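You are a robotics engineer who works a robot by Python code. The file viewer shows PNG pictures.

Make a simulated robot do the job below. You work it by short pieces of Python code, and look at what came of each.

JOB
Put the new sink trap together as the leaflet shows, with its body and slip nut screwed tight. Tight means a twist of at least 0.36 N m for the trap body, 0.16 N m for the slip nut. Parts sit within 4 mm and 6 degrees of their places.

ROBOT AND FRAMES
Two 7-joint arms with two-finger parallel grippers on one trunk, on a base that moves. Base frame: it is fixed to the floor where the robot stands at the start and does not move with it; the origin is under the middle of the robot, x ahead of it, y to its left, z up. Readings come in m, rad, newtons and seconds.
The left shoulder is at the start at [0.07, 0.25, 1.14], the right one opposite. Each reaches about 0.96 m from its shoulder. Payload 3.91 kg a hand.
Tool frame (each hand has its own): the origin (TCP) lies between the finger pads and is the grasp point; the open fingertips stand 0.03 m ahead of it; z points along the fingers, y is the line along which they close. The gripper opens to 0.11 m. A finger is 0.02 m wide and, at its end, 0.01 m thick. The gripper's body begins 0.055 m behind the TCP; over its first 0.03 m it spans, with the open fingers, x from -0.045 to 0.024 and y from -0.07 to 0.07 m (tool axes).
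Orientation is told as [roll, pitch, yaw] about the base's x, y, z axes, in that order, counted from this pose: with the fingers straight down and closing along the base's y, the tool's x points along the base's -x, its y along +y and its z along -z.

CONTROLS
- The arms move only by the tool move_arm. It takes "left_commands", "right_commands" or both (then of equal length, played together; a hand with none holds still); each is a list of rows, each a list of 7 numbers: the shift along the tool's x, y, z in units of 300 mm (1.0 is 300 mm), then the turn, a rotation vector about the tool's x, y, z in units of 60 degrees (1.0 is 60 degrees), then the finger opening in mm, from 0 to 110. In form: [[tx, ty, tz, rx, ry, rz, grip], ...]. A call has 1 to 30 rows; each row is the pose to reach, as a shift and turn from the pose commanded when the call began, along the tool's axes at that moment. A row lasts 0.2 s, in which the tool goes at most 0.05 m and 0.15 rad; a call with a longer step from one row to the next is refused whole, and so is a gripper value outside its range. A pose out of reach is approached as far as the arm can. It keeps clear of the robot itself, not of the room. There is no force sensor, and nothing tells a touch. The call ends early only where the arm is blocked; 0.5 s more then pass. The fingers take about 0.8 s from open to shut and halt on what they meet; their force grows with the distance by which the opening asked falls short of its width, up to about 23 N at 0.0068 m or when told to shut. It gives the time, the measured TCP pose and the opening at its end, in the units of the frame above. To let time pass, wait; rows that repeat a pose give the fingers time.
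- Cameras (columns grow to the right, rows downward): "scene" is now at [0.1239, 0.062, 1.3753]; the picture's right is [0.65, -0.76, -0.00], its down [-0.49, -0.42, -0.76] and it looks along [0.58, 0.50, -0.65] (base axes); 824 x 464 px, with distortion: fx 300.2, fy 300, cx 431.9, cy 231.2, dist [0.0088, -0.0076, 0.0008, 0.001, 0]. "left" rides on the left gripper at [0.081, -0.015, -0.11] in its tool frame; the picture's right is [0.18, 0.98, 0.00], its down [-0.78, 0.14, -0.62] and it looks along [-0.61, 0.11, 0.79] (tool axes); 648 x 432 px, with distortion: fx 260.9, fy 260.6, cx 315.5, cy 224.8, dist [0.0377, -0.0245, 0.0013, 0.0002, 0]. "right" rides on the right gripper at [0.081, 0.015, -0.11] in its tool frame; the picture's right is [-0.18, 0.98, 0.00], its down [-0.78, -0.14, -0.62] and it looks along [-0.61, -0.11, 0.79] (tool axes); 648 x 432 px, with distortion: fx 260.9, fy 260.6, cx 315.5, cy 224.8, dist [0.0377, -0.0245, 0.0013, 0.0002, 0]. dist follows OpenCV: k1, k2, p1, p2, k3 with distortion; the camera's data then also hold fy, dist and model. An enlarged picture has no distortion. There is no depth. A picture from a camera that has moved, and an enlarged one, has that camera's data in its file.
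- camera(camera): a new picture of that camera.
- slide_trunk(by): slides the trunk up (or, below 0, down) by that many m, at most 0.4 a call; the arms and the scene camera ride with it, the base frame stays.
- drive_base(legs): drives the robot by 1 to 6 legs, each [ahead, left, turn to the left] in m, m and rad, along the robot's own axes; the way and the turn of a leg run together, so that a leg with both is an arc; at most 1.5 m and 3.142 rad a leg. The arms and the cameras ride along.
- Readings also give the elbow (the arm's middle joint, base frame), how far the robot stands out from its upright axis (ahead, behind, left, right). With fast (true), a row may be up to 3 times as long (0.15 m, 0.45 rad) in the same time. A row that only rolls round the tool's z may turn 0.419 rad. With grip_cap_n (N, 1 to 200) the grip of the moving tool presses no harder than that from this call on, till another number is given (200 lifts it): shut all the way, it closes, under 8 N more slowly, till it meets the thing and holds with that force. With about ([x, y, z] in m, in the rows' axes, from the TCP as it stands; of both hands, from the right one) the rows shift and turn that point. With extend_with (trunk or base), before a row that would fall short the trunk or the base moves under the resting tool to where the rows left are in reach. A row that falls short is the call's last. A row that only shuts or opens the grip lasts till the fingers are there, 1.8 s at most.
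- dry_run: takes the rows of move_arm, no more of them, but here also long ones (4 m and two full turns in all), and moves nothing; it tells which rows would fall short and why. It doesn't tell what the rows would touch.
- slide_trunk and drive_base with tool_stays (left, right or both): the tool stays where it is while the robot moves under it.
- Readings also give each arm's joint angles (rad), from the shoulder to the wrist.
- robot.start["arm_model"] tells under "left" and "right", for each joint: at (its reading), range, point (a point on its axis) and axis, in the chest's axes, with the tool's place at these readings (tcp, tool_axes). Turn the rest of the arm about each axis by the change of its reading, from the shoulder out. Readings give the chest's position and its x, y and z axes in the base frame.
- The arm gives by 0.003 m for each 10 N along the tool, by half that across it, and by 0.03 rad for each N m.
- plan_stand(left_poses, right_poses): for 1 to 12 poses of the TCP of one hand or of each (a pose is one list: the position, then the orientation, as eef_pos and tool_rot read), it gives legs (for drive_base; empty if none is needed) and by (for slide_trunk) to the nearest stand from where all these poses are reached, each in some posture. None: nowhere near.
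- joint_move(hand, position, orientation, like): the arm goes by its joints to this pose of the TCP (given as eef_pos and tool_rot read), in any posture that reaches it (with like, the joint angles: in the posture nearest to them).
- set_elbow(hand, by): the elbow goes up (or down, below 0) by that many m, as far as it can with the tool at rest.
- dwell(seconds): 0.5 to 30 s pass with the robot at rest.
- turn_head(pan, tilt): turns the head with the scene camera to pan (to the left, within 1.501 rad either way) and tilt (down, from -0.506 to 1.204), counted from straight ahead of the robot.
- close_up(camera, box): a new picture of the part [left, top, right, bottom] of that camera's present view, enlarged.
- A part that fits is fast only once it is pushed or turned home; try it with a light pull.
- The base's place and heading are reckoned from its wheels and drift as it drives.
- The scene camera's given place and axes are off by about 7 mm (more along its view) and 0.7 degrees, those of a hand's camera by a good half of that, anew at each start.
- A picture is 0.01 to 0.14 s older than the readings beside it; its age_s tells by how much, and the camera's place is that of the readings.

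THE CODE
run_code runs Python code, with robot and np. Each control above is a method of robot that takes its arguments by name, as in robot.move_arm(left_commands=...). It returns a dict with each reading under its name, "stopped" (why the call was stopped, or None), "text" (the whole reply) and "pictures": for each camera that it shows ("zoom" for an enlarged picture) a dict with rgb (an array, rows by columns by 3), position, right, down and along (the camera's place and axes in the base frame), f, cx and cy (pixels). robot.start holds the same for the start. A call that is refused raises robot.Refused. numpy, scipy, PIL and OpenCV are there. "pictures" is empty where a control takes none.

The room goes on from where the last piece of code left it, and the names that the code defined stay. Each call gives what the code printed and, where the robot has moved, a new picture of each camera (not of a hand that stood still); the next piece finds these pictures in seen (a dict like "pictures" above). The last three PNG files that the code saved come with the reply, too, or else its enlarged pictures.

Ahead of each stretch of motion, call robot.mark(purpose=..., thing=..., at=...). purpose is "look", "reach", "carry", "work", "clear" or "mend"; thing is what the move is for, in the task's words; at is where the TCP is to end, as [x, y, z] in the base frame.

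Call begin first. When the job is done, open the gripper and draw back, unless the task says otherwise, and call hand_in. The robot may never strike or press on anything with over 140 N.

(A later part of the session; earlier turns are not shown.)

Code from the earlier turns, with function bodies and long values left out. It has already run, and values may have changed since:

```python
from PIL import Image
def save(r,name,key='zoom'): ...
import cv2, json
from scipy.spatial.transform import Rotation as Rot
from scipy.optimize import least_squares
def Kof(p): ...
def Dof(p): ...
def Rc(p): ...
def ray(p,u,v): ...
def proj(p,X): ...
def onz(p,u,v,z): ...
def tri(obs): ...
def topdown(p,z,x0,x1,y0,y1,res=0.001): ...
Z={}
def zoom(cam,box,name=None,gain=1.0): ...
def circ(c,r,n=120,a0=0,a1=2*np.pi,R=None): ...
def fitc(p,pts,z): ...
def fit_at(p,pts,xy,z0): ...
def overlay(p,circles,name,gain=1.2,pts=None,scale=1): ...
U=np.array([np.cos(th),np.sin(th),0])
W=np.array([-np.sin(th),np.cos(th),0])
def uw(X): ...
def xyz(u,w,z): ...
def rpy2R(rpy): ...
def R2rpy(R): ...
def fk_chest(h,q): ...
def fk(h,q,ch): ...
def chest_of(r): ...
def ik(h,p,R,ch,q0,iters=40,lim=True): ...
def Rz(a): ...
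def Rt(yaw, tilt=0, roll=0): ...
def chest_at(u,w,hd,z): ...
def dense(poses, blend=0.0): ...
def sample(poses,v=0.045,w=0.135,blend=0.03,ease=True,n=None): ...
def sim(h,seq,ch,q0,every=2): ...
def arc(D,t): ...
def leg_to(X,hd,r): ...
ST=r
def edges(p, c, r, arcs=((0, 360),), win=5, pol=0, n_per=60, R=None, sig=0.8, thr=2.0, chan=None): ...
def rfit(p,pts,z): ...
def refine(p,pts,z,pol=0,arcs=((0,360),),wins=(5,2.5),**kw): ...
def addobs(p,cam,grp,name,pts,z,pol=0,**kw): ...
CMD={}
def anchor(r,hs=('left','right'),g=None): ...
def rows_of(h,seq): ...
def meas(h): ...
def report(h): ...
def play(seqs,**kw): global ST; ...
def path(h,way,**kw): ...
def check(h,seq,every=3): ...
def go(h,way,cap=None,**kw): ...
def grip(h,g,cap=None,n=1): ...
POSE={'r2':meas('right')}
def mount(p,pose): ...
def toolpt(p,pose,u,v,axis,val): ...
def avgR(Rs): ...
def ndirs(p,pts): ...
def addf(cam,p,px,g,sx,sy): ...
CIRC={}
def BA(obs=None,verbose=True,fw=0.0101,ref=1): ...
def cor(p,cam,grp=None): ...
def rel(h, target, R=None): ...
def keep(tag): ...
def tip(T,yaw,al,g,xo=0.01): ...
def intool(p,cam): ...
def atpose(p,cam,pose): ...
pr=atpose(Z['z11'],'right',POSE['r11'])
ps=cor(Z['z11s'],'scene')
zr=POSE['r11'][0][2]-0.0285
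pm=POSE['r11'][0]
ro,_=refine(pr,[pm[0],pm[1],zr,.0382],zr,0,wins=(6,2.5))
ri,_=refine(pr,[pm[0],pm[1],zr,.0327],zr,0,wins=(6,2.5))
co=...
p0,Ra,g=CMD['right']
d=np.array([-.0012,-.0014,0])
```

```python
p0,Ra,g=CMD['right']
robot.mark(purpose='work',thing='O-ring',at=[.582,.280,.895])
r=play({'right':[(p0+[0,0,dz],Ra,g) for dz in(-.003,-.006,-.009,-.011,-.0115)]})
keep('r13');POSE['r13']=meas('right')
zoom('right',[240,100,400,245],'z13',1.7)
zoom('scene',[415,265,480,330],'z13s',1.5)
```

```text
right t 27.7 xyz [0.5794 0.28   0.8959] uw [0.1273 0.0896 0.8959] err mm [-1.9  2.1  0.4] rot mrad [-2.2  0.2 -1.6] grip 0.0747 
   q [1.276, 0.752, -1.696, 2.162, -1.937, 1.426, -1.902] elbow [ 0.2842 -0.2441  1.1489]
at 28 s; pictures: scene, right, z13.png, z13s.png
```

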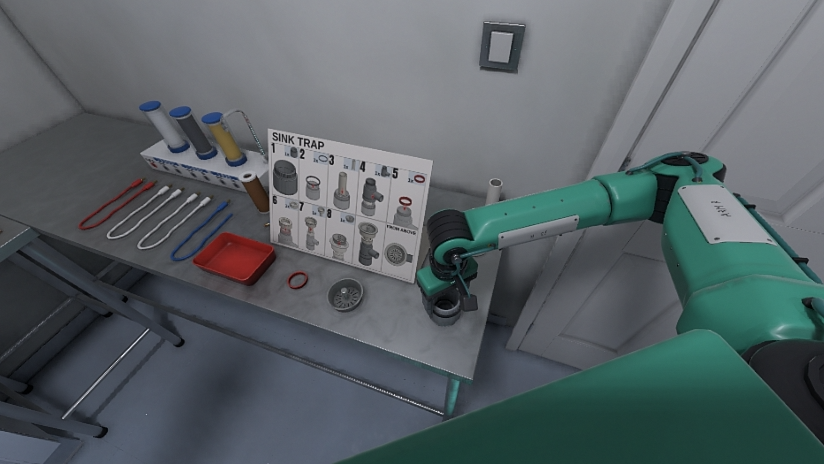

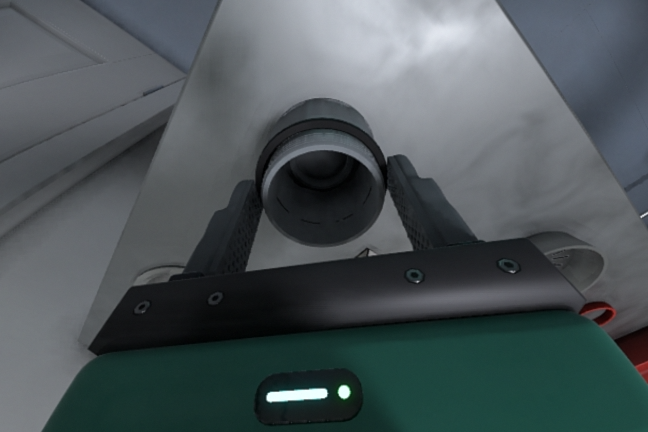

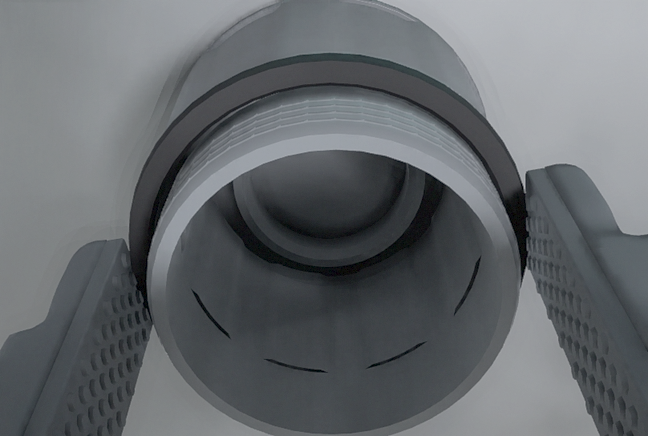

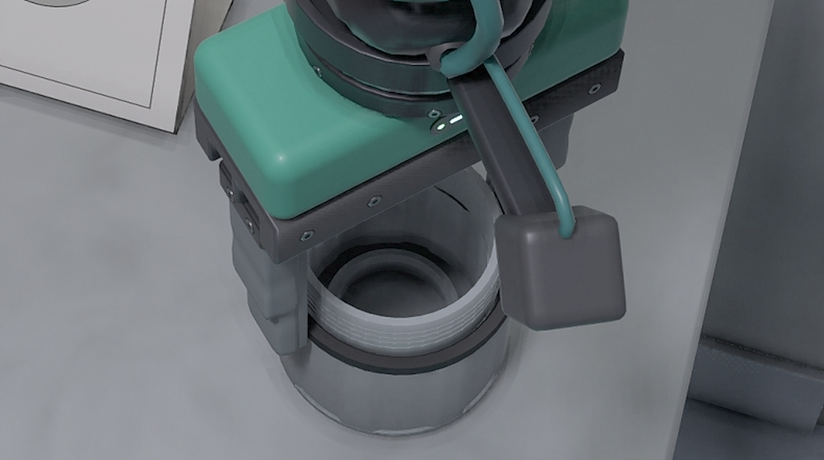

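```python
def cuprim(p):
    c,e=refine(p,[(164,290),(230,177),(335,150),(440,182),(506,285),(450,385),(335,428),(220,390)],.011,0,arcs=((-80,80),),wins=(10,3));
    z=.011+(0.0294/c[3]-1)*(.011+.1035);return fitc(p,e,z)
print(cuprim(intool(Z['z13'],'right')))
p0,Ra,g=CMD['right']
r=play({'right':[(p0+[.0005,0,-.002],Ra,g)]})
zoom('right',[240,100,400,245],'z14',1.7);print(cuprim(intool(Z['z14'],'right')))
```

```text
[-0.0023  0.0003  0.013   0.0294  0.    ]
right t 28.2 xyz [0.5795 0.2799 0.8958] uw [0.1273 0.0894 0.8958] err mm [-2.3  2.   2.3] rot mrad [-1.2  1.9 -1.6] grip 0.0747 
   q [1.274, 0.754, -1.696, 2.162, -1.937, 1.422, -1.906] elbow [ 0.2868 -0.243   1.1465]
[-0.0022  0.0003  0.0129  0.0294  0.    ]
at 28 s; pictures: scene, z14.png
```

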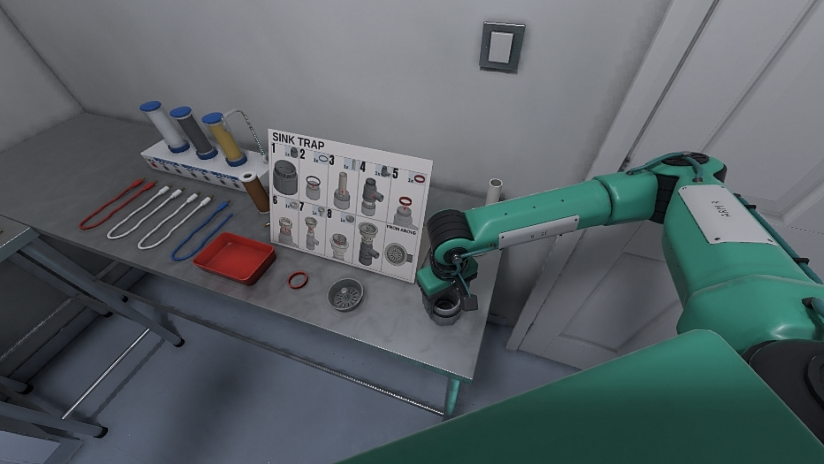

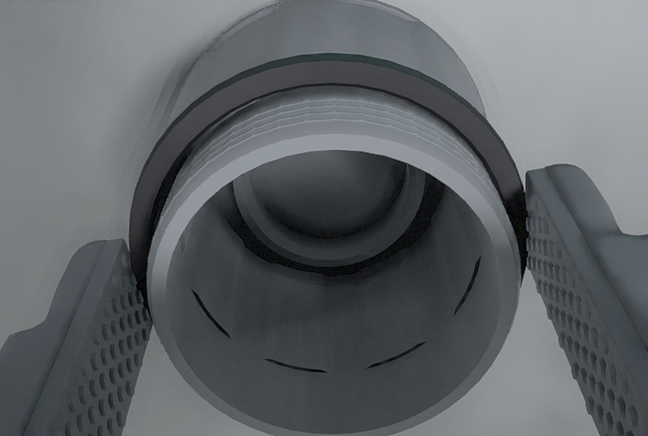

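```python
p0,Ra,g=CMD['right']
robot.mark(purpose='clear',thing='O-ring',at=[.58,.28,.96])
r=play({'right':[(p0+[0,0,.003],Ra,90)]},grip_cap_n=200)
tube=np.array(CIRC['tube_top'][:3]);print(uw(tube))
Rg=Rt(0,12)
seq=path('right',[(p0+[0,0,.06],Ra,90),(xyz(.2,.06,1.01),Rt(35),80),(xyz(.42,.054,1.01),Rt(5,10),66),(tube+[0,0,.05]-0.008*U,Rg,66)],blend=0.03)
check('right',seq)
robot.mark(purpose='reach',thing='dip tube',at=[float(tube[0]),float(tube[1]),.926])
r=play({'right':seq});keep('r15');POSE['r15']=meas('right')
zoom('right',[250,60,390,200],'z15',1.5)
zoom('scene',[415,275,480,330],'z15s',1.5)
```

```text
right t 29.0 xyz [0.5808 0.2801 0.8959] uw [0.1287 0.0894 0.8959] err mm [-1.   2.2 -0.6] rot mrad [-2.   2.4 -1.6] grip 0.0897 
   q [1.276, 0.754, -1.696, 2.161, -1.936, 1.424, -1.906] elbow [ 0.2875 -0.2416  1.1455]
[0.4841 0.0543 0.931 ]
0 [0.129 0.087 0.926] q [ 1.32  0.76 -1.66  2.18 -1.87  1.46 -1.91] elbow [ 0.289 -0.244  1.162] 
3 [0.21  0.061 1.008] q [ 1.45  0.92 -1.55  2.13 -1.68  1.55 -1.9 ] elbow [ 0.285 -0.302  1.209] 
6 [0.336 0.056 1.01 ] q [ 1.47  0.96 -1.54  1.87 -1.75  1.51 -1.89] elbow [ 0.282 -0.316  1.214] 
9 [0.457 0.054 0.991] q [ 1.45  0.89 -1.55  1.52 -1.83  1.43 -1.89] elbow [ 0.288 -0.292  1.207] 
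10 [0.476 0.054 0.981] q [ 1.44  0.87 -1.55  1.46 -1.85  1.41 -1.9 ] elbow [ 0.289 -0.284  1.203] 
11 rows; every row is in reach
right t 32.1 xyz [0.929  0.3095 0.9826] uw [0.4764 0.0547 0.9826] err mm [0.2 0.4 1.6] rot mrad [ 1.1 -0.4 -1.6] grip 0.0663 
   q [1.435, 0.885, -1.55, 1.478, -1.848, 1.405, -1.895] elbow [ 0.2914 -0.2861  1.2042]
at 32 s; pictures: scene, right, z15.png, z15s.png
```

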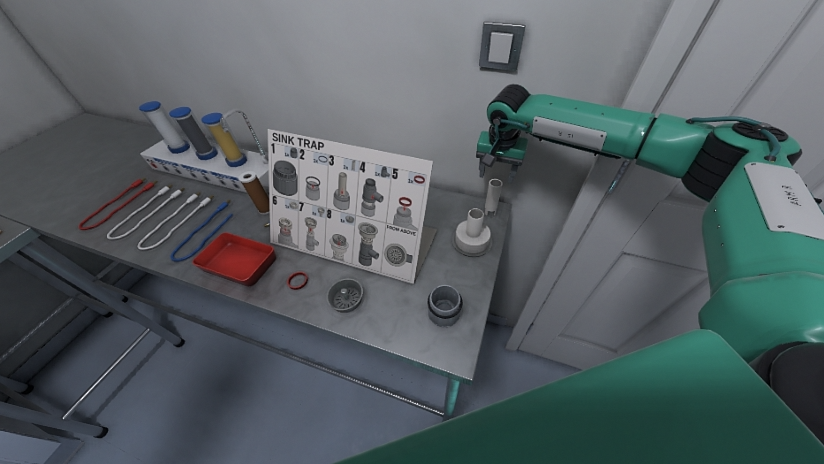

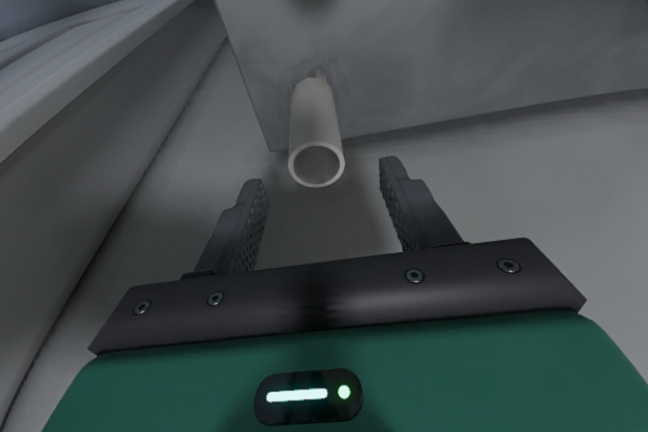

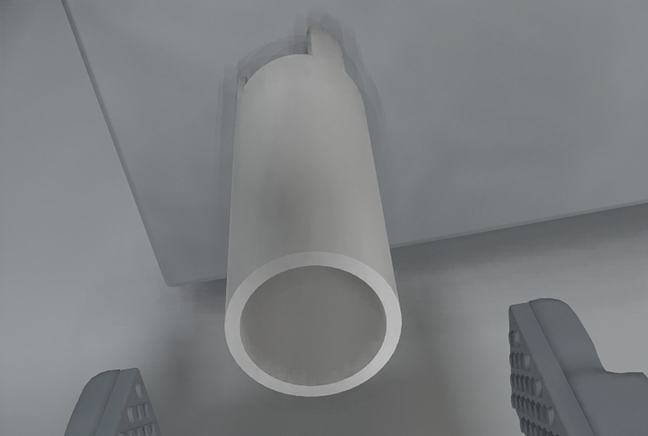

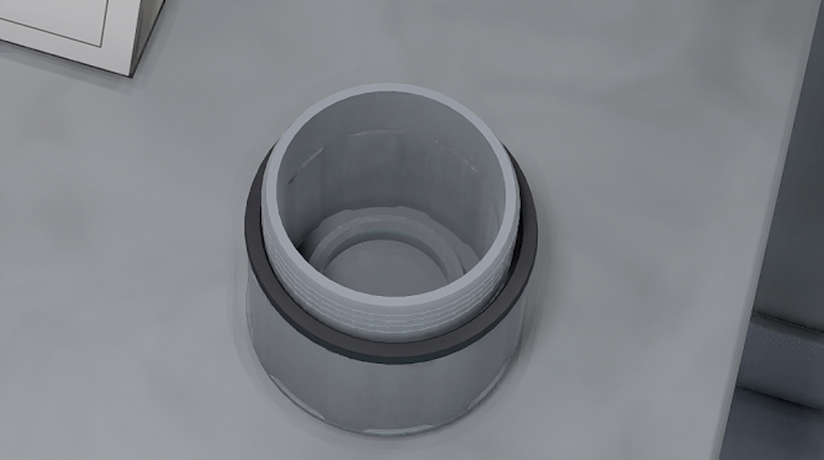

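```python
pr=atpose(Z['z15'],'right',POSE['r15'])
for z in(.929,.931,.933):
    c,e=refine(pr,[(224,325),(250,272),(313,251),(375,268),(402,325),(375,378),(313,397),(250,378)],z,-1,wins=(4,2));print(c)
c,e=refine(pr,c,.931,-1,wins=(12,2))
c,e=refine(pr,[(224,325),(250,272),(313,251),(375,268),(402,325),(375,378),(313,397),(250,378)],.931,-1,wins=(4,2))
print('lower end',fit_at(pr,[(243,88),(262,66),(295,54),(350,80),(362,100)],c[:2],.835),'leg',onz(pr,325,22,.8185))
tube=c[:3]
ps=cor(Z['z15s'],'scene');cupS,_=refine(ps,[(275,195),(310,120),(390,91),(470,122),(507,200),(470,268),(390,297),(310,268)],.883,1);print('cup',cupS)
tgt=tube+[0,0,-.006]-0.003*U
r=go('right',[(rel('right',tgt),None,56)],v=0.03)
keep('r16');POSE['r16']=meas('right')
zoom('right',[250,90,410,270],'z16',1.5)
```

```text
[0.9409 0.3089 0.929  0.0184 0.    ]
[0.9394 0.3088 0.931  0.0181 0.    ]
[0.9379 0.3087 0.933  0.0179 0.    ]
lower end [0.9394 0.3087 0.8388 0.018  0.0001] leg [0.9208 0.3164 0.8185]
cup [0.5809 0.2819 0.883  0.0294 0.    ]
right t 33.4 xyz [0.9356 0.3086 0.9246] uw [0.4827 0.0526 0.9246] err mm [-0.6  0.8  1.2] rot mrad [-0.9 -0.7 -2. ] grip 0.0563 
   q [1.356, 0.859, -1.571, 1.414, -1.885, 1.312, -1.909] elbow [ 0.2885 -0.2783  1.1812]
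at 33 s; pictures: scene, right, z16.png
```

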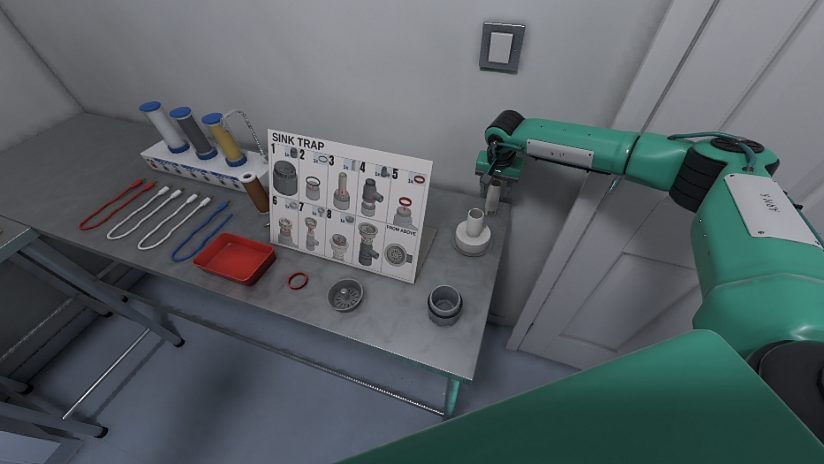

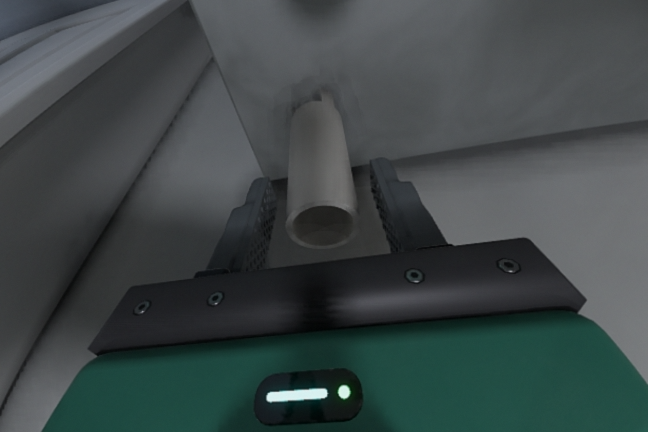

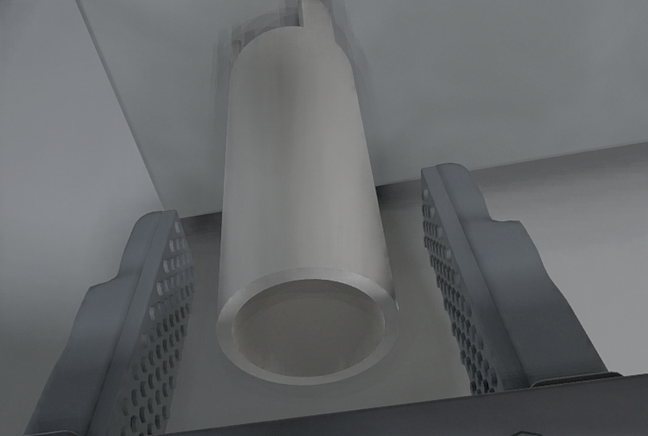

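```python
pr=atpose(Z['z16'],'right',POSE['r16'])
c,e=refine(pr,[(217,327),(245,287),(308,266),(372,283),(399,322),(372,366),(308,385),(245,368)],.931,0,wins=(3,2));print(c,POSE['r16'][1].T@(c[:3]-POSE['r16'][0]))
r=grip('right',0,cap=18)
keep('r17');POSE['r17']=meas('right')
zoom('right',[250,90,410,270],'z17',1.5)
```

```text
[0.9379 0.3088 0.931  0.0181 0.    ] [-0.0035 -0.0002 -0.0058]
right t 34.6 xyz [0.9352 0.3085 0.925 ] uw [0.4823 0.0525 0.925 ] err mm [-1.   0.7  1.6] rot mrad [ 0.1 -0.6 -0.8] grip 0.0349 
   q [1.356, 0.86, -1.571, 1.417, -1.89, 1.312, -1.904] elbow [ 0.2883 -0.2819  1.1814]
at 35 s; pictures: scene, right, z17.png
```

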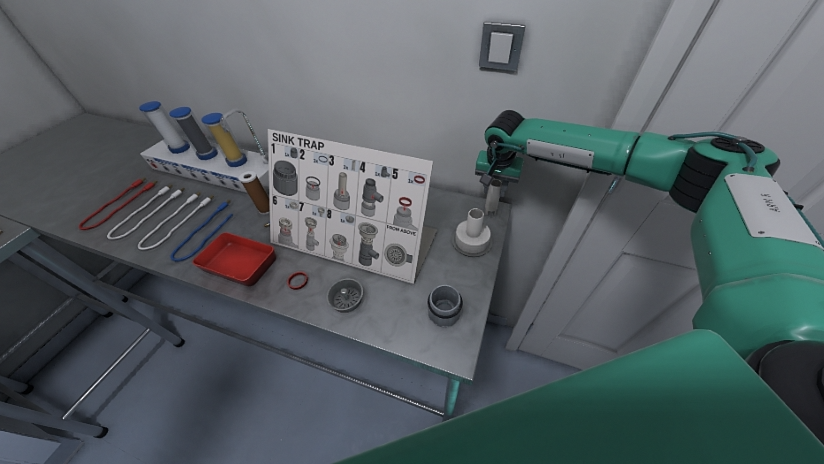

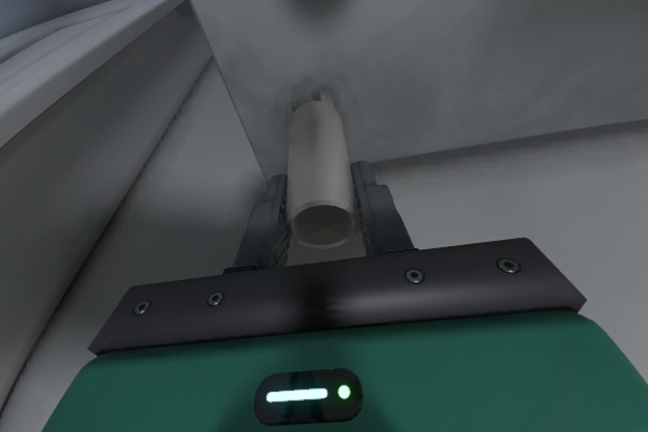

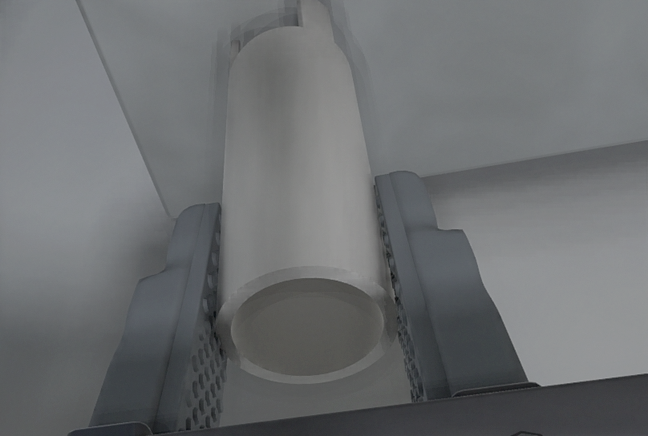

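```python
pr=atpose(Z['z17'],'right',POSE['r17'])
c,e=refine(pr,[(217,325),(245,285),(308,265),(372,282),(398,321),(372,365),(308,383),(245,366)],.931,0,wins=(3,2))
TUBE_T=POSE['r17'][1].T@(c[:3]-POSE['r17'][0]);TUBE_AX=POSE['r17'][1].T@np.array([0,0,1.]);print(TUBE_T,TUBE_AX)
p0,Ra,g=CMD['right'];off=Ra@TUBE_T
cup=np.array([.5809,.2812,.883])
end=np.array([cup[0]-off[0],cup[1]-off[1],.985])
seq=path('right',[p0+[0,0,.05],xyz(.455,.04,1.06),xyz(.25,.05,1.06),[end[0],end[1],1.035],end],v=0.04,blend=0.025)
check('right',seq)
robot.mark(purpose='carry',thing='dip tube',at=[float(end[0]),float(end[1]),.928])
r=play({'right':seq});keep('r18');POSE['r18']=meas('right')
zoom('right',[240,70,400,260],'z18',1.5)
zoom('scene',[405,245,490,330],'z18s',1.5)
```

```text
[-0.0035 -0.0004 -0.0054] [-0.2085  0.     -0.978 ]
0 [0.483 0.052 0.951] q [ 1.39  0.86 -1.56  1.42 -1.87  1.35 -1.92] elbow [ 0.289 -0.28   1.191] 
3 [0.445 0.041 1.057] q [ 1.53  0.94 -1.51  1.61 -1.8   1.54 -1.85] elbow [ 0.285 -0.309  1.232] 
6 [0.329 0.046 1.06 ] q [ 1.53  0.98 -1.51  1.96 -1.79  1.61 -1.55] elbow [ 0.281 -0.324  1.232] 
9 [0.214 0.062 1.053] q [ 1.52  0.89 -1.52  2.21 -1.79  1.68 -1.21] elbow [ 0.29  -0.29   1.227] 
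12 [0.127 0.091 1.005] q [ 1.43  0.7  -1.59  2.3  -1.89  1.69 -0.93] elbow [ 0.297 -0.215  1.196] 
13 [0.127 0.091 0.985] q [ 1.4   0.7  -1.62  2.29 -1.94  1.67 -0.93] elbow [ 0.295 -0.215  1.186] 
14 rows; every row is in reach
right t 38.4 xyz [0.5791 0.281  0.9845] uw [0.1271 0.0906 0.9845] err mm [ 0.6 -0.1 -0.5] rot mrad [-1.8 -0.9  0.8] grip 0.0349 
   q [1.431, 0.7, -1.628, 2.302, -1.918, 1.663, -0.915] elbow [ 0.3004 -0.2119  1.1876]
at 38 s; pictures: scene, right, z18.png, z18s.png
```

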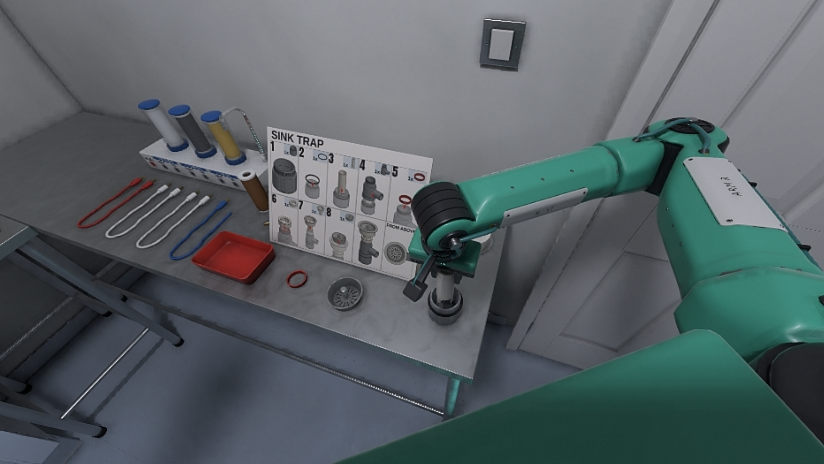

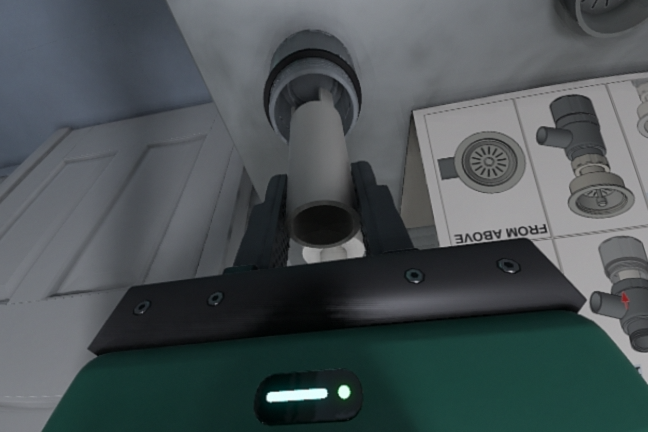

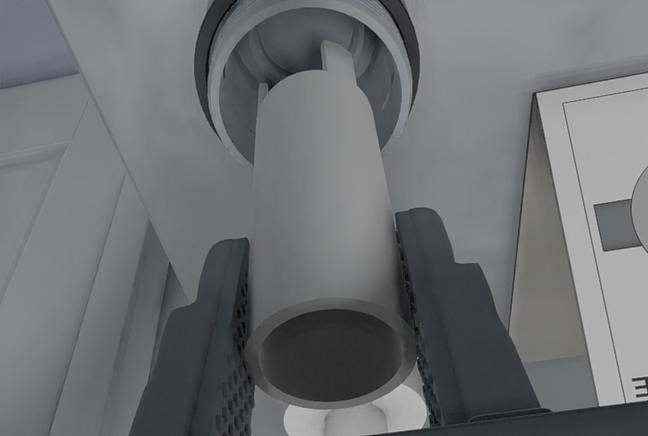

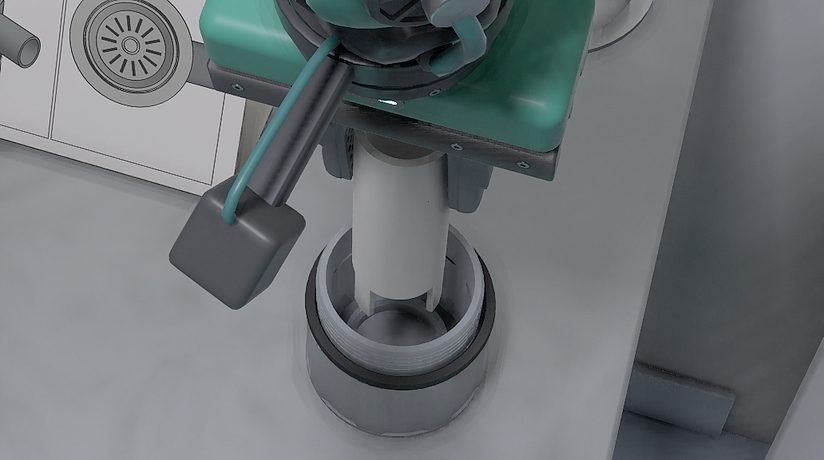

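```python
zoom('right',[255,40,370,145],'z18b',1.6)
def tubecheck(g,pr_,ps_,cupr=None):
    pose=POSE[g];top=pose[0]+pose[1]@TUBE_T;ax=pose[1]@TUBE_AX;low=top-0.0922*ax;bot=top-.1125*ax
    pr=atpose(pr_,'right',pose);ps=cor(ps_,'scene')
    cl,e1=refine(pr,[*low,.018],low[2],-1,arcs=((190,250),(120,150)),wins=(8,2.5),n_per=150)
    cc,e2=refine(pr,[*cup,.0294],.883,1,arcs=((80,300),),wins=(12,3))
    cs,e3=refine(ps,[*cup,.0294],.883,1,arcs=((70,300),),wins=(12,3))
    print('pred top',top,'low',low,'bot',bot);print('low fit',cl,'\ncup',cc,'\ncup scene',cs)
    overlay(pr,[[*low,.018],[*bot,.018],cc],'a.png',1.5);overlay(ps,[[*low,.018],[*bot,.018],cs,[*top,.018]],'b.png',1.5)
    return bot,cc
tubecheck('r18',Z['z18b'],Z['z18s'])
```

```text
pred top [0.5815 0.2811 0.9905] low [0.5815 0.2809 0.8983] bot [0.5815 0.2809 0.878 ]
low fit [0.5818 0.281  0.8983 0.018  0.    ] 
cup [0.5824 0.2801 0.883  0.0294 0.    ] 
cup scene [0.5808 0.2819 0.883  0.0294 0.    ]
at 38 s; pictures: z18b.png, a.png, b.png
```

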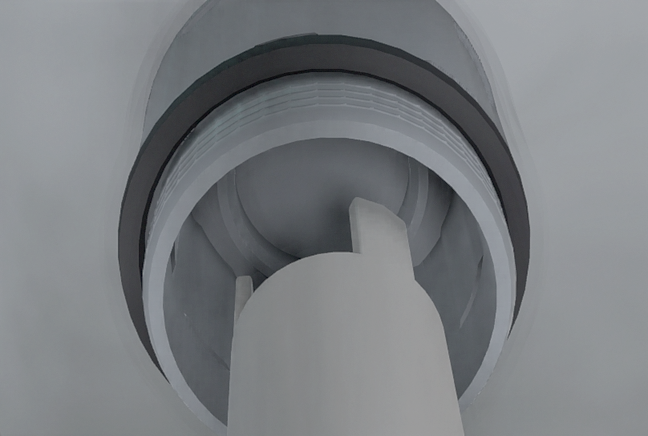

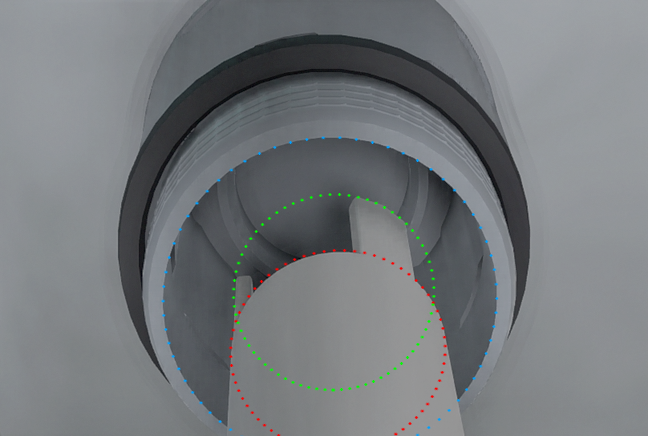

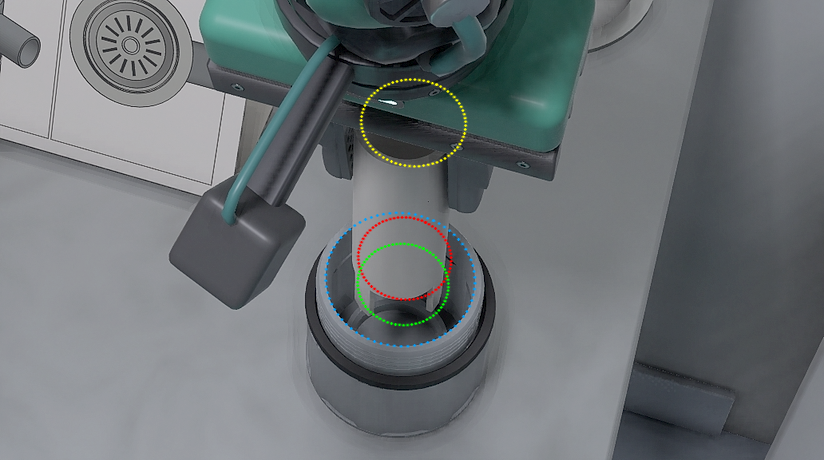

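```python
pr=atpose(Z['z18b'],'right',POSE['r18']);ps=cor(Z['z18s'],'scene')
c=[.5824,.2801]
overlay(pr,[[*c,.8215,.0185],[*c,.83,.0225],[*c,.8695,.0375],[*c,.821,.0375]],'a.png',1.6)
c=[.5808,.2819]
t,R=POSE['r18']
fp=np.array([t+R@np.array([x,y,z]) for x in(.01,) for y in(-.0175,.0175) for z in np.linspace(-.05,.03,20)]+[t+R@np.array([.024,y,-.055]) for y in np.linspace(-.07,.07,30)]+[t+R@np.array([.081,.015,-.11])])
overlay(ps,[[*c,.8215,.0185],[*c,.8695,.0375],[*c,.821,.0375],fp],'b.png',1.5)
print(ST['chest axes'],ST['chest position'],ps['position'])
```

```text
[[0.6911, 0.7227, -0.0028], [-0.7227, 0.6911, -0.0011], [0.0011, 0.0028, 1.0]] [0.1798, 0.0763, 1.2351] [0.2874 0.1519 1.4564]
at 38 s; pictures: a.png, b.png
```

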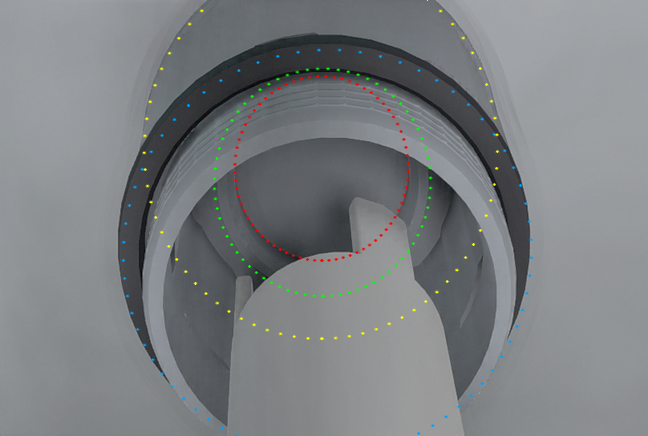

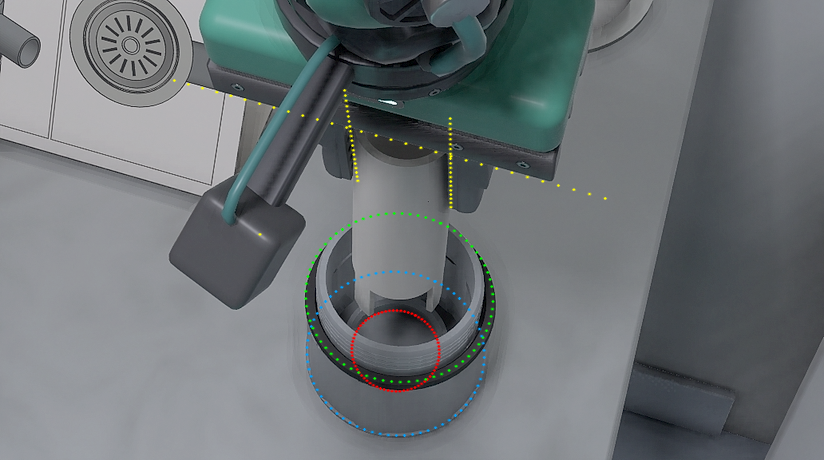

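```python
r=go('right',[CMD['right'][0]+[.0007,-.0009,-.044]],v=0.018);keep('r19');POSE['r19']=meas('right')
zoom('right',[255,60,380,185],'z19b',1.7);zoom('scene',[405,255,490,330],None)
bot,cc=tubecheck('r19',Z['z19b'],zoom('scene',[405,255,490,330]))
```

```text
right t 39.6 xyz [0.5801 0.2817 0.94  ] uw [0.1283 0.0911 0.94  ] err mm [ 0.9  1.5 -1. ] rot mrad [-1.6 -1.9 -1.2] grip 0.0349 
   q [1.358, 0.702, -1.688, 2.271, -2.03, 1.613, -0.92] elbow [ 0.2919 -0.2176  1.1634]
pred top [0.5825 0.2818 0.946 ] low [0.5826 0.2816 0.8538] bot [0.5826 0.2816 0.8335]
low fit [0.5828 0.2817 0.8538 0.018  0.    ] 
cup [0.5814 0.2818 0.883  0.0294 0.    ] 
cup scene [0.5808 0.2819 0.883  0.0294 0.    ]
at 40 s; pictures: scene, right, z19b.png, a.png, b.png
```

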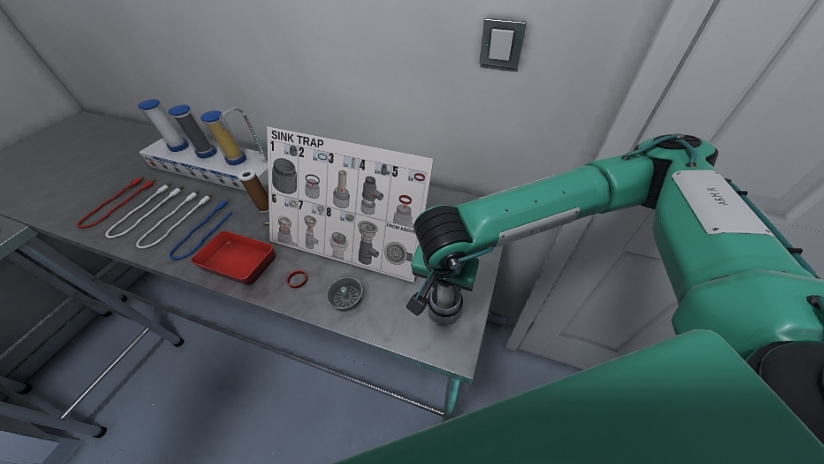

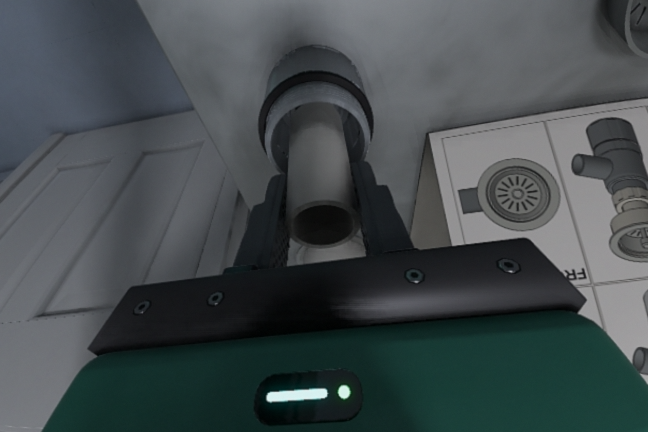

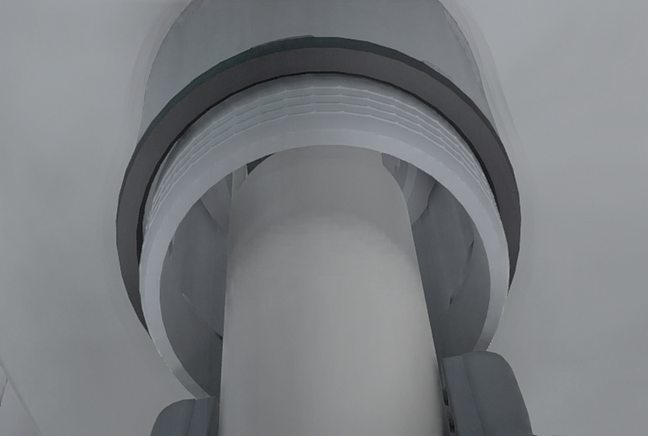

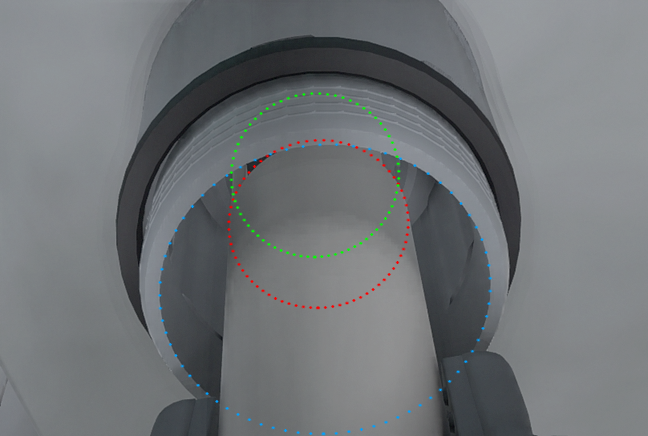

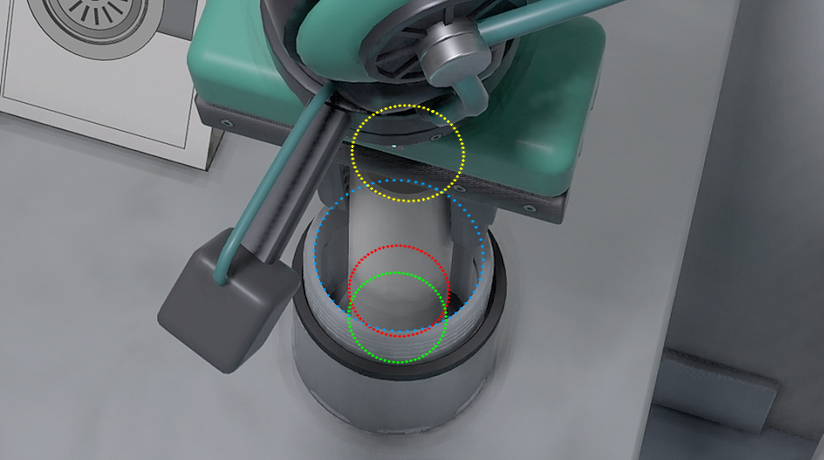

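```python
p0,Ra,g=CMD['right'];d=np.array([-.0009,0,0])
robot.mark(purpose='work',thing='dip tube',at=[.579,.281,.928])
r=play({'right':[(p0+d+[0,0,dz],Ra,g) for dz in(-.001,-.003,-.006,-.009,-.012,-.014)]});keep('r20');POSE['r20']=meas('right')
zoom('right',[245,70,405,270],'z20',1.7)
def cupfit(g,p_,arcs=((100,280),)):
    pr=atpose(p_,'right',POSE[g]);cc,e=refine(pr,[*cup,.0294],.883,1,arcs=arcs,wins=(12,3))
    o=pr['position'][2];z=o-(o-.883)*.0294/cc[3];return fitc(pr,e,z)
print(cupfit('r19',Z['z19b']),cupfit('r20',Z['z20']))
bot,cc=tubecheck('r20',Z['z20'],zoom('scene',[405,255,490,330]))
```

```text
right t 41.0 xyz [0.5799 0.2816 0.9301] uw [0.128  0.091  0.9301] err mm [1.6 1.4 3.1] rot mrad [-1.6 -1.9 -1.2] grip 0.0349 
   q [1.34, 0.695, -1.702, 2.258, -2.058, 1.602, -0.92] elbow [ 0.2932 -0.2182  1.1589]
[0.5812 0.2818 0.8832 0.0294 0.    ] [0.5827 0.2812 0.8836 0.0294 0.    ]
pred top [0.5823 0.2817 0.9361] low [0.5824 0.2815 0.8439] bot [0.5824 0.2815 0.8236]
low fit [0.5803 0.2821 0.8439 0.0173 0.0003] 
cup [0.5832 0.2812 0.883  0.0295 0.    ] 
cup scene [0.5816 0.2829 0.883  0.0294 0.    ]
at 41 s; pictures: scene, right, z20.png, a.png, b.png
```

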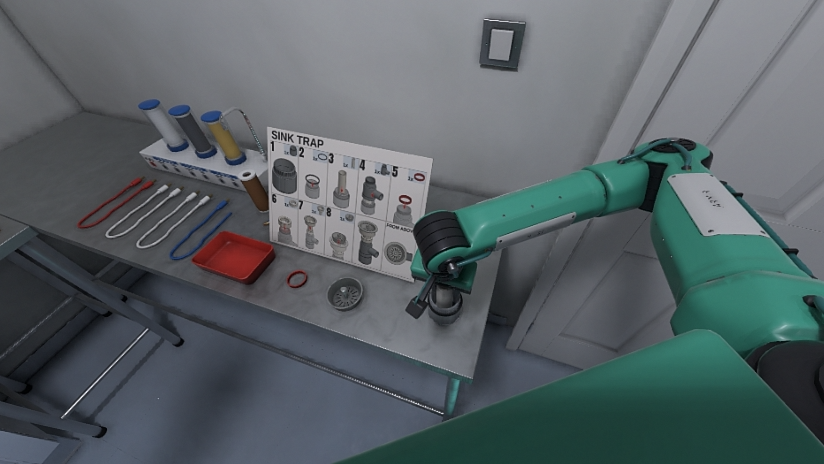

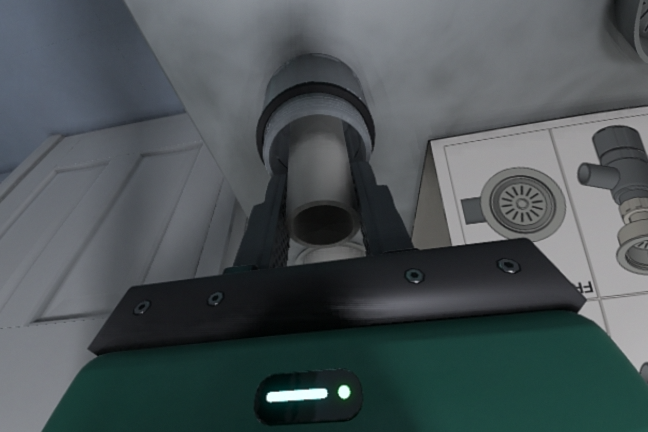

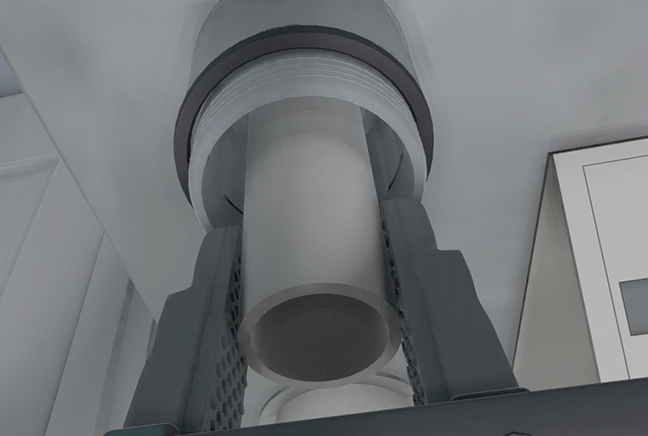

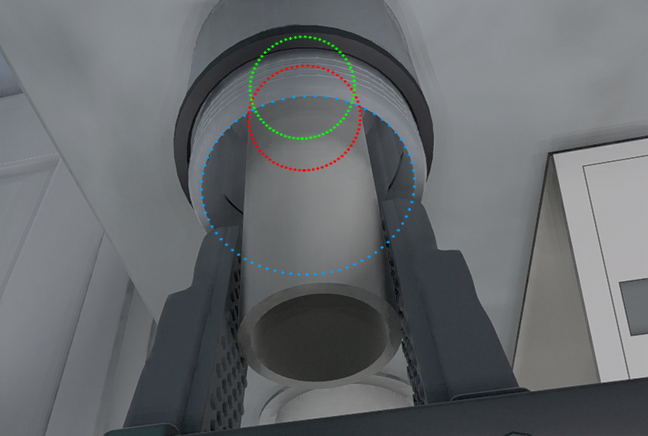

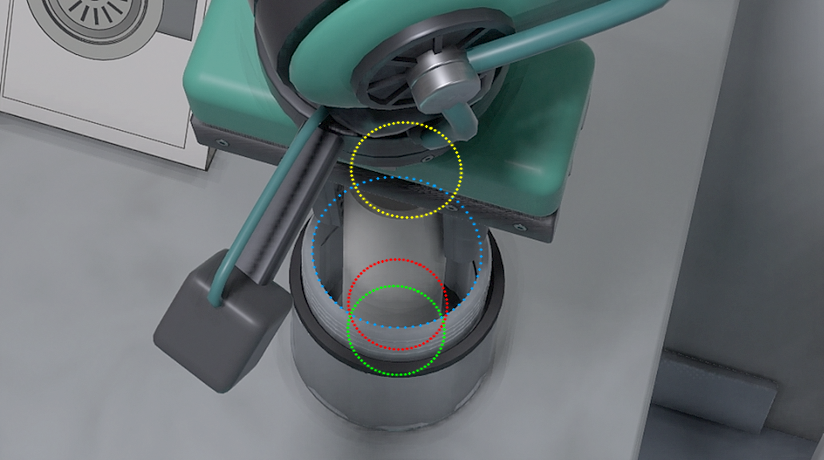

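```python
def enh(p,box,name,sc=3):
    im=p['rgb'][box[1]:box[3],box[0]:box[2]].astype(float);lo,hi=np.percentile(im,[1,99]);im=np.clip((im-lo)/(hi-lo),0,1)**0.7*255
    Image.fromarray(cv2.resize(im.astype('u1'),None,fx=sc,fy=sc,interpolation=cv2.INTER_CUBIC)).save(name)
enh(Z['z15s'],(290,190,490,305),'a.png',4)
enh(Z['z11'],(210,80,450,240),'b.png',4)
```

```text
at 41 s; pictures: a.png, b.png
```

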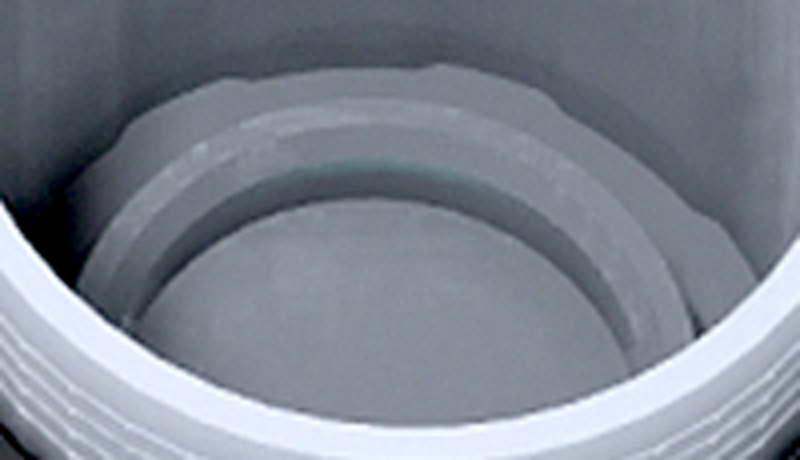

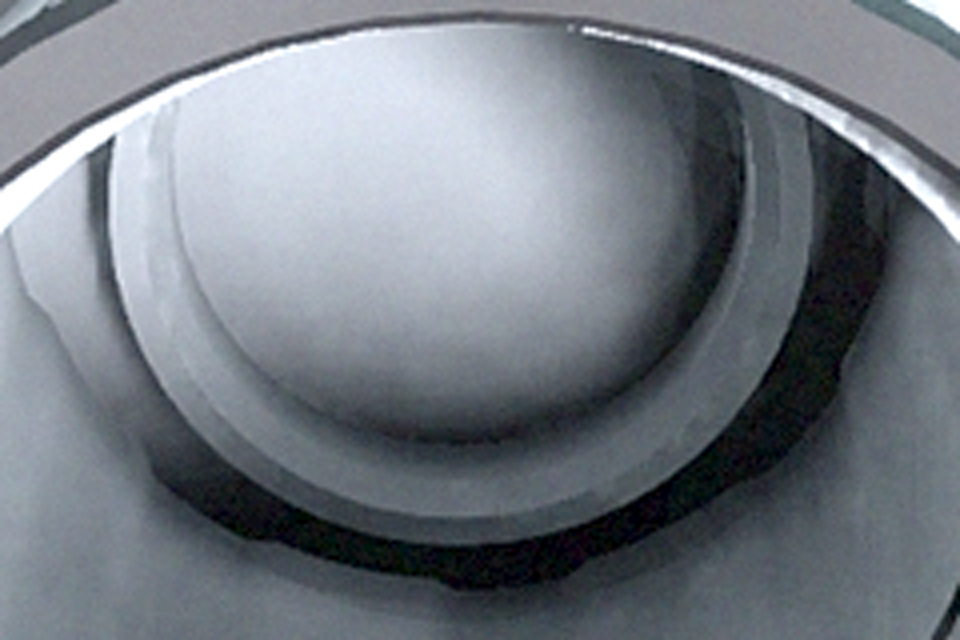

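```python
def un_enh(pts,box,sc): return [((u+.5)/sc-.5+box[0],(v+.5)/sc-.5+box[1]) for u,v in pts]
def fit_rz(p,pts,xy,z0,r0):
    f=lambda x:[np.linalg.norm(onz(p,u,v,x[0])[:2]-xy)-x[1] for u,v in pts]
    s_=least_squares(f,[z0,r0],x_scale=1e-3);return s_.x,np.abs(s_.fun).max()
ps=cor(Z['z15s'],'scene');b=(290,190)
for nm,pts in(('floor',[(133,322),(200,252),(280,211),(365,198),(450,210),(530,248),(600,315),(628,368)]),('wall top',[(135,305),(210,215),(290,173),(365,163),(450,172),(540,215),(610,285),(635,345)]),('top outer',[(80,280),(170,165),(280,112),(380,99),(480,116),(590,180),(660,262),(693,330)])):
    print(nm,fit_rz(ps,un_enh(pts,b,4),cupS[:2],.825,.019))
pr=atpose(Z['z11'],'right',POSE['r11']);b=(210,80)
for nm,pts in(('floor',[(174,170),(195,280),(270,380),(360,428),(460,442),(570,425),(660,372),(725,280),(743,170)]),('top in',[(148,170),(170,300),(250,430),(350,498),(460,517),(570,498),(680,425),(755,310),(778,170)]),('top outer',[(110,180),(135,320),(220,450),(330,522),(460,545),(590,520),(700,450),(785,315),(812,180)])):
    print(nm,fit_rz(pr,un_enh(pts,b,4),[.5826,.2801],.825,.019))
for g,nm in(('r17','z17'),('r20','z20')):
    pt=intool(Z[nm],'right');Rr=Rot.from_rotvec([0,np.radians(12),0]).as_matrix()
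    pr=atpose(Z[nm],'right',POSE['r17']);top=POSE['r17'][0]+POSE['r17'][1]@TUBE_T
    print(nm,refine(pr,[*top,.0147],.931,0,wins=(4,2))[0])
```

```text
floor (array([0.8212, 0.0188]), np.float64(0.0002482177871941521))
wall top (array([0.8275, 0.0182]), np.float64(0.0002403953359857193))
top outer (array([0.8295, 0.0219]), np.float64(0.00014779477485018372))
floor (array([0.8237, 0.0183]), np.float64(0.0004182015831806045))
top in (array([0.8318, 0.0193]), np.float64(0.0006170685023023335))
top outer (array([0.8315, 0.0215]), np.float64(0.0002558543905261147))
z17 [0.9376 0.3086 0.931  0.015  0.    ]
z20 [0.9375 0.3085 0.931  0.015  0.    ]
at 41 s; pictures: none, as the robot has not moved
```

```python
p0,Ra,g=CMD['right']
def rim_in_tool(g,p_):
    c=cupfit(g,p_);return c[:3]-POSE[g][0]
print('before',rim_in_tool('r20',Z['z20']))
r=play({'right':[(p0+[0,0,-.002],Ra,g)]});POSE['t']=meas('right');print('pressed',rim_in_tool('t',zoom('right',[245,70,405,270])))
r=play({'right':[(p0+[0,0,.003],Ra,g),(p0+[0,0,.007],Ra,g)]});POSE['t']=meas('right');print('pulled',rim_in_tool('t',zoom('right',[245,70,405,270],'z21',1.6)))
```

```text
before [ 0.0028 -0.0004 -0.0465]
right t 41.4 xyz [0.5797 0.2816 0.9301] uw [0.1278 0.0911 0.9301] err mm [1.4 1.4 5.1] rot mrad [ 0.1 -5.6  1. ] grip 0.0349 
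   q [1.34, 0.693, -1.702, 2.258, -2.059, 1.602, -0.918] elbow [ 0.2932 -0.2182  1.1589]
pressed [ 0.0031 -0.0004 -0.0465]
right t 42.2 xyz [0.5788 0.2822 0.9333] uw [0.1271 0.0918 0.9333] err mm [ 0.5  2.  -0.7] rot mrad [-1.9 -6.  -1.5] grip 0.0349 
   q [1.346, 0.693, -1.695, 2.262, -2.047, 1.607, -0.918] elbow [ 0.293  -0.2117  1.1598]
pulled [ 0.0032 -0.0005 -0.05  ]
at 42 s; pictures: scene, right, z21.png
```

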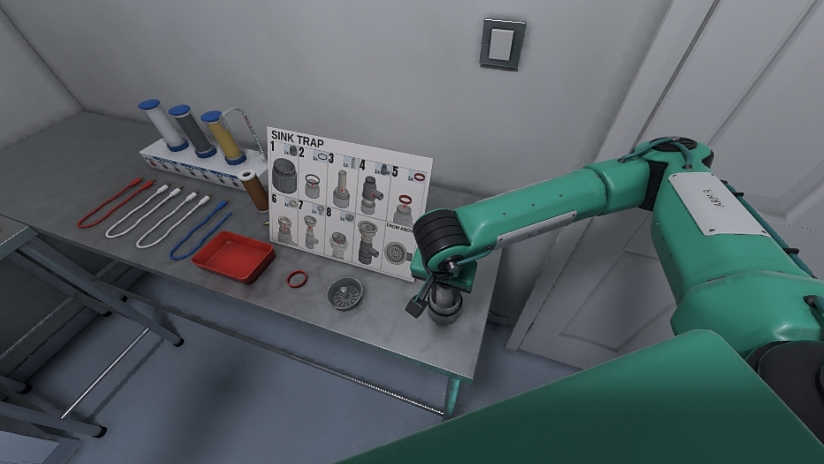

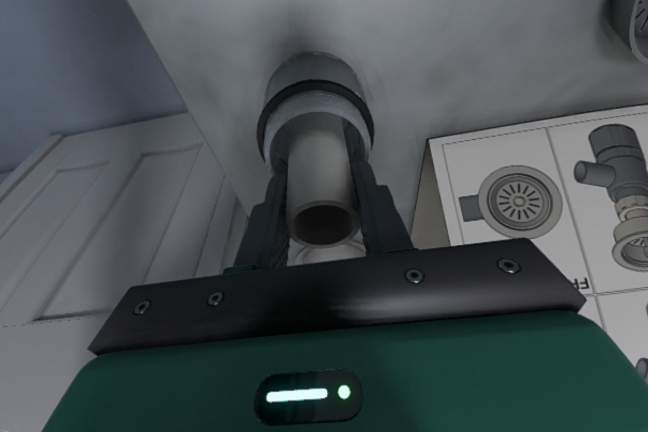

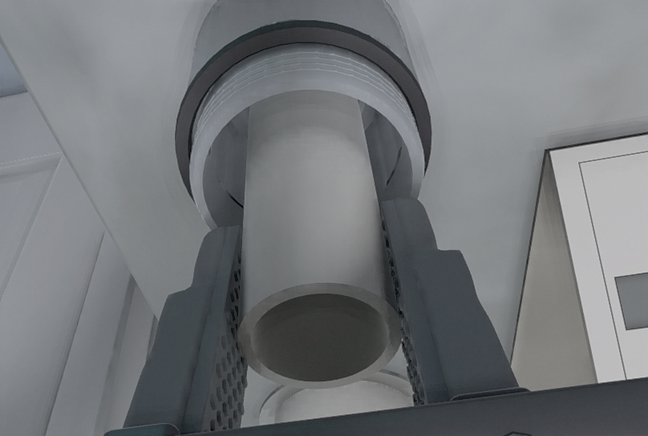

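```python
p0,Ra,g=CMD['right']
pa=p0+[0,0,-.0033];pb=pa-0.031*W
robot.mark(purpose='carry',thing='cup with dip tube',at=[float(x) for x in pb])
seq=[(pa,Ra,g)]+sample([(pa,Ra,g),(pb,Ra,g)],v=0.007)+[(pb+[0,0,-.001],Ra,g)]
r=play({'right':seq});keep('r22');POSE['r22']=meas('right')
cup=cup-0.031*W
print(rim_in_tool('r22',zoom('right',[245,70,405,270],'z22',1.6)))
```

```text
right t 43.9 xyz [0.5833 0.2505 0.9302] uw [0.1257 0.0598 0.9302] err mm [-0.7  0.7  0.5] rot mrad [-1.3 -3.9 -1.2] grip 0.0349 
   q [1.332, 0.771, -1.714, 2.334, -2.082, 1.597, -0.92] elbow [ 0.2911 -0.2456  1.1626]
[ 0.0023  0.0005 -0.0465]
at 44 s; pictures: scene, right, z22.png
```

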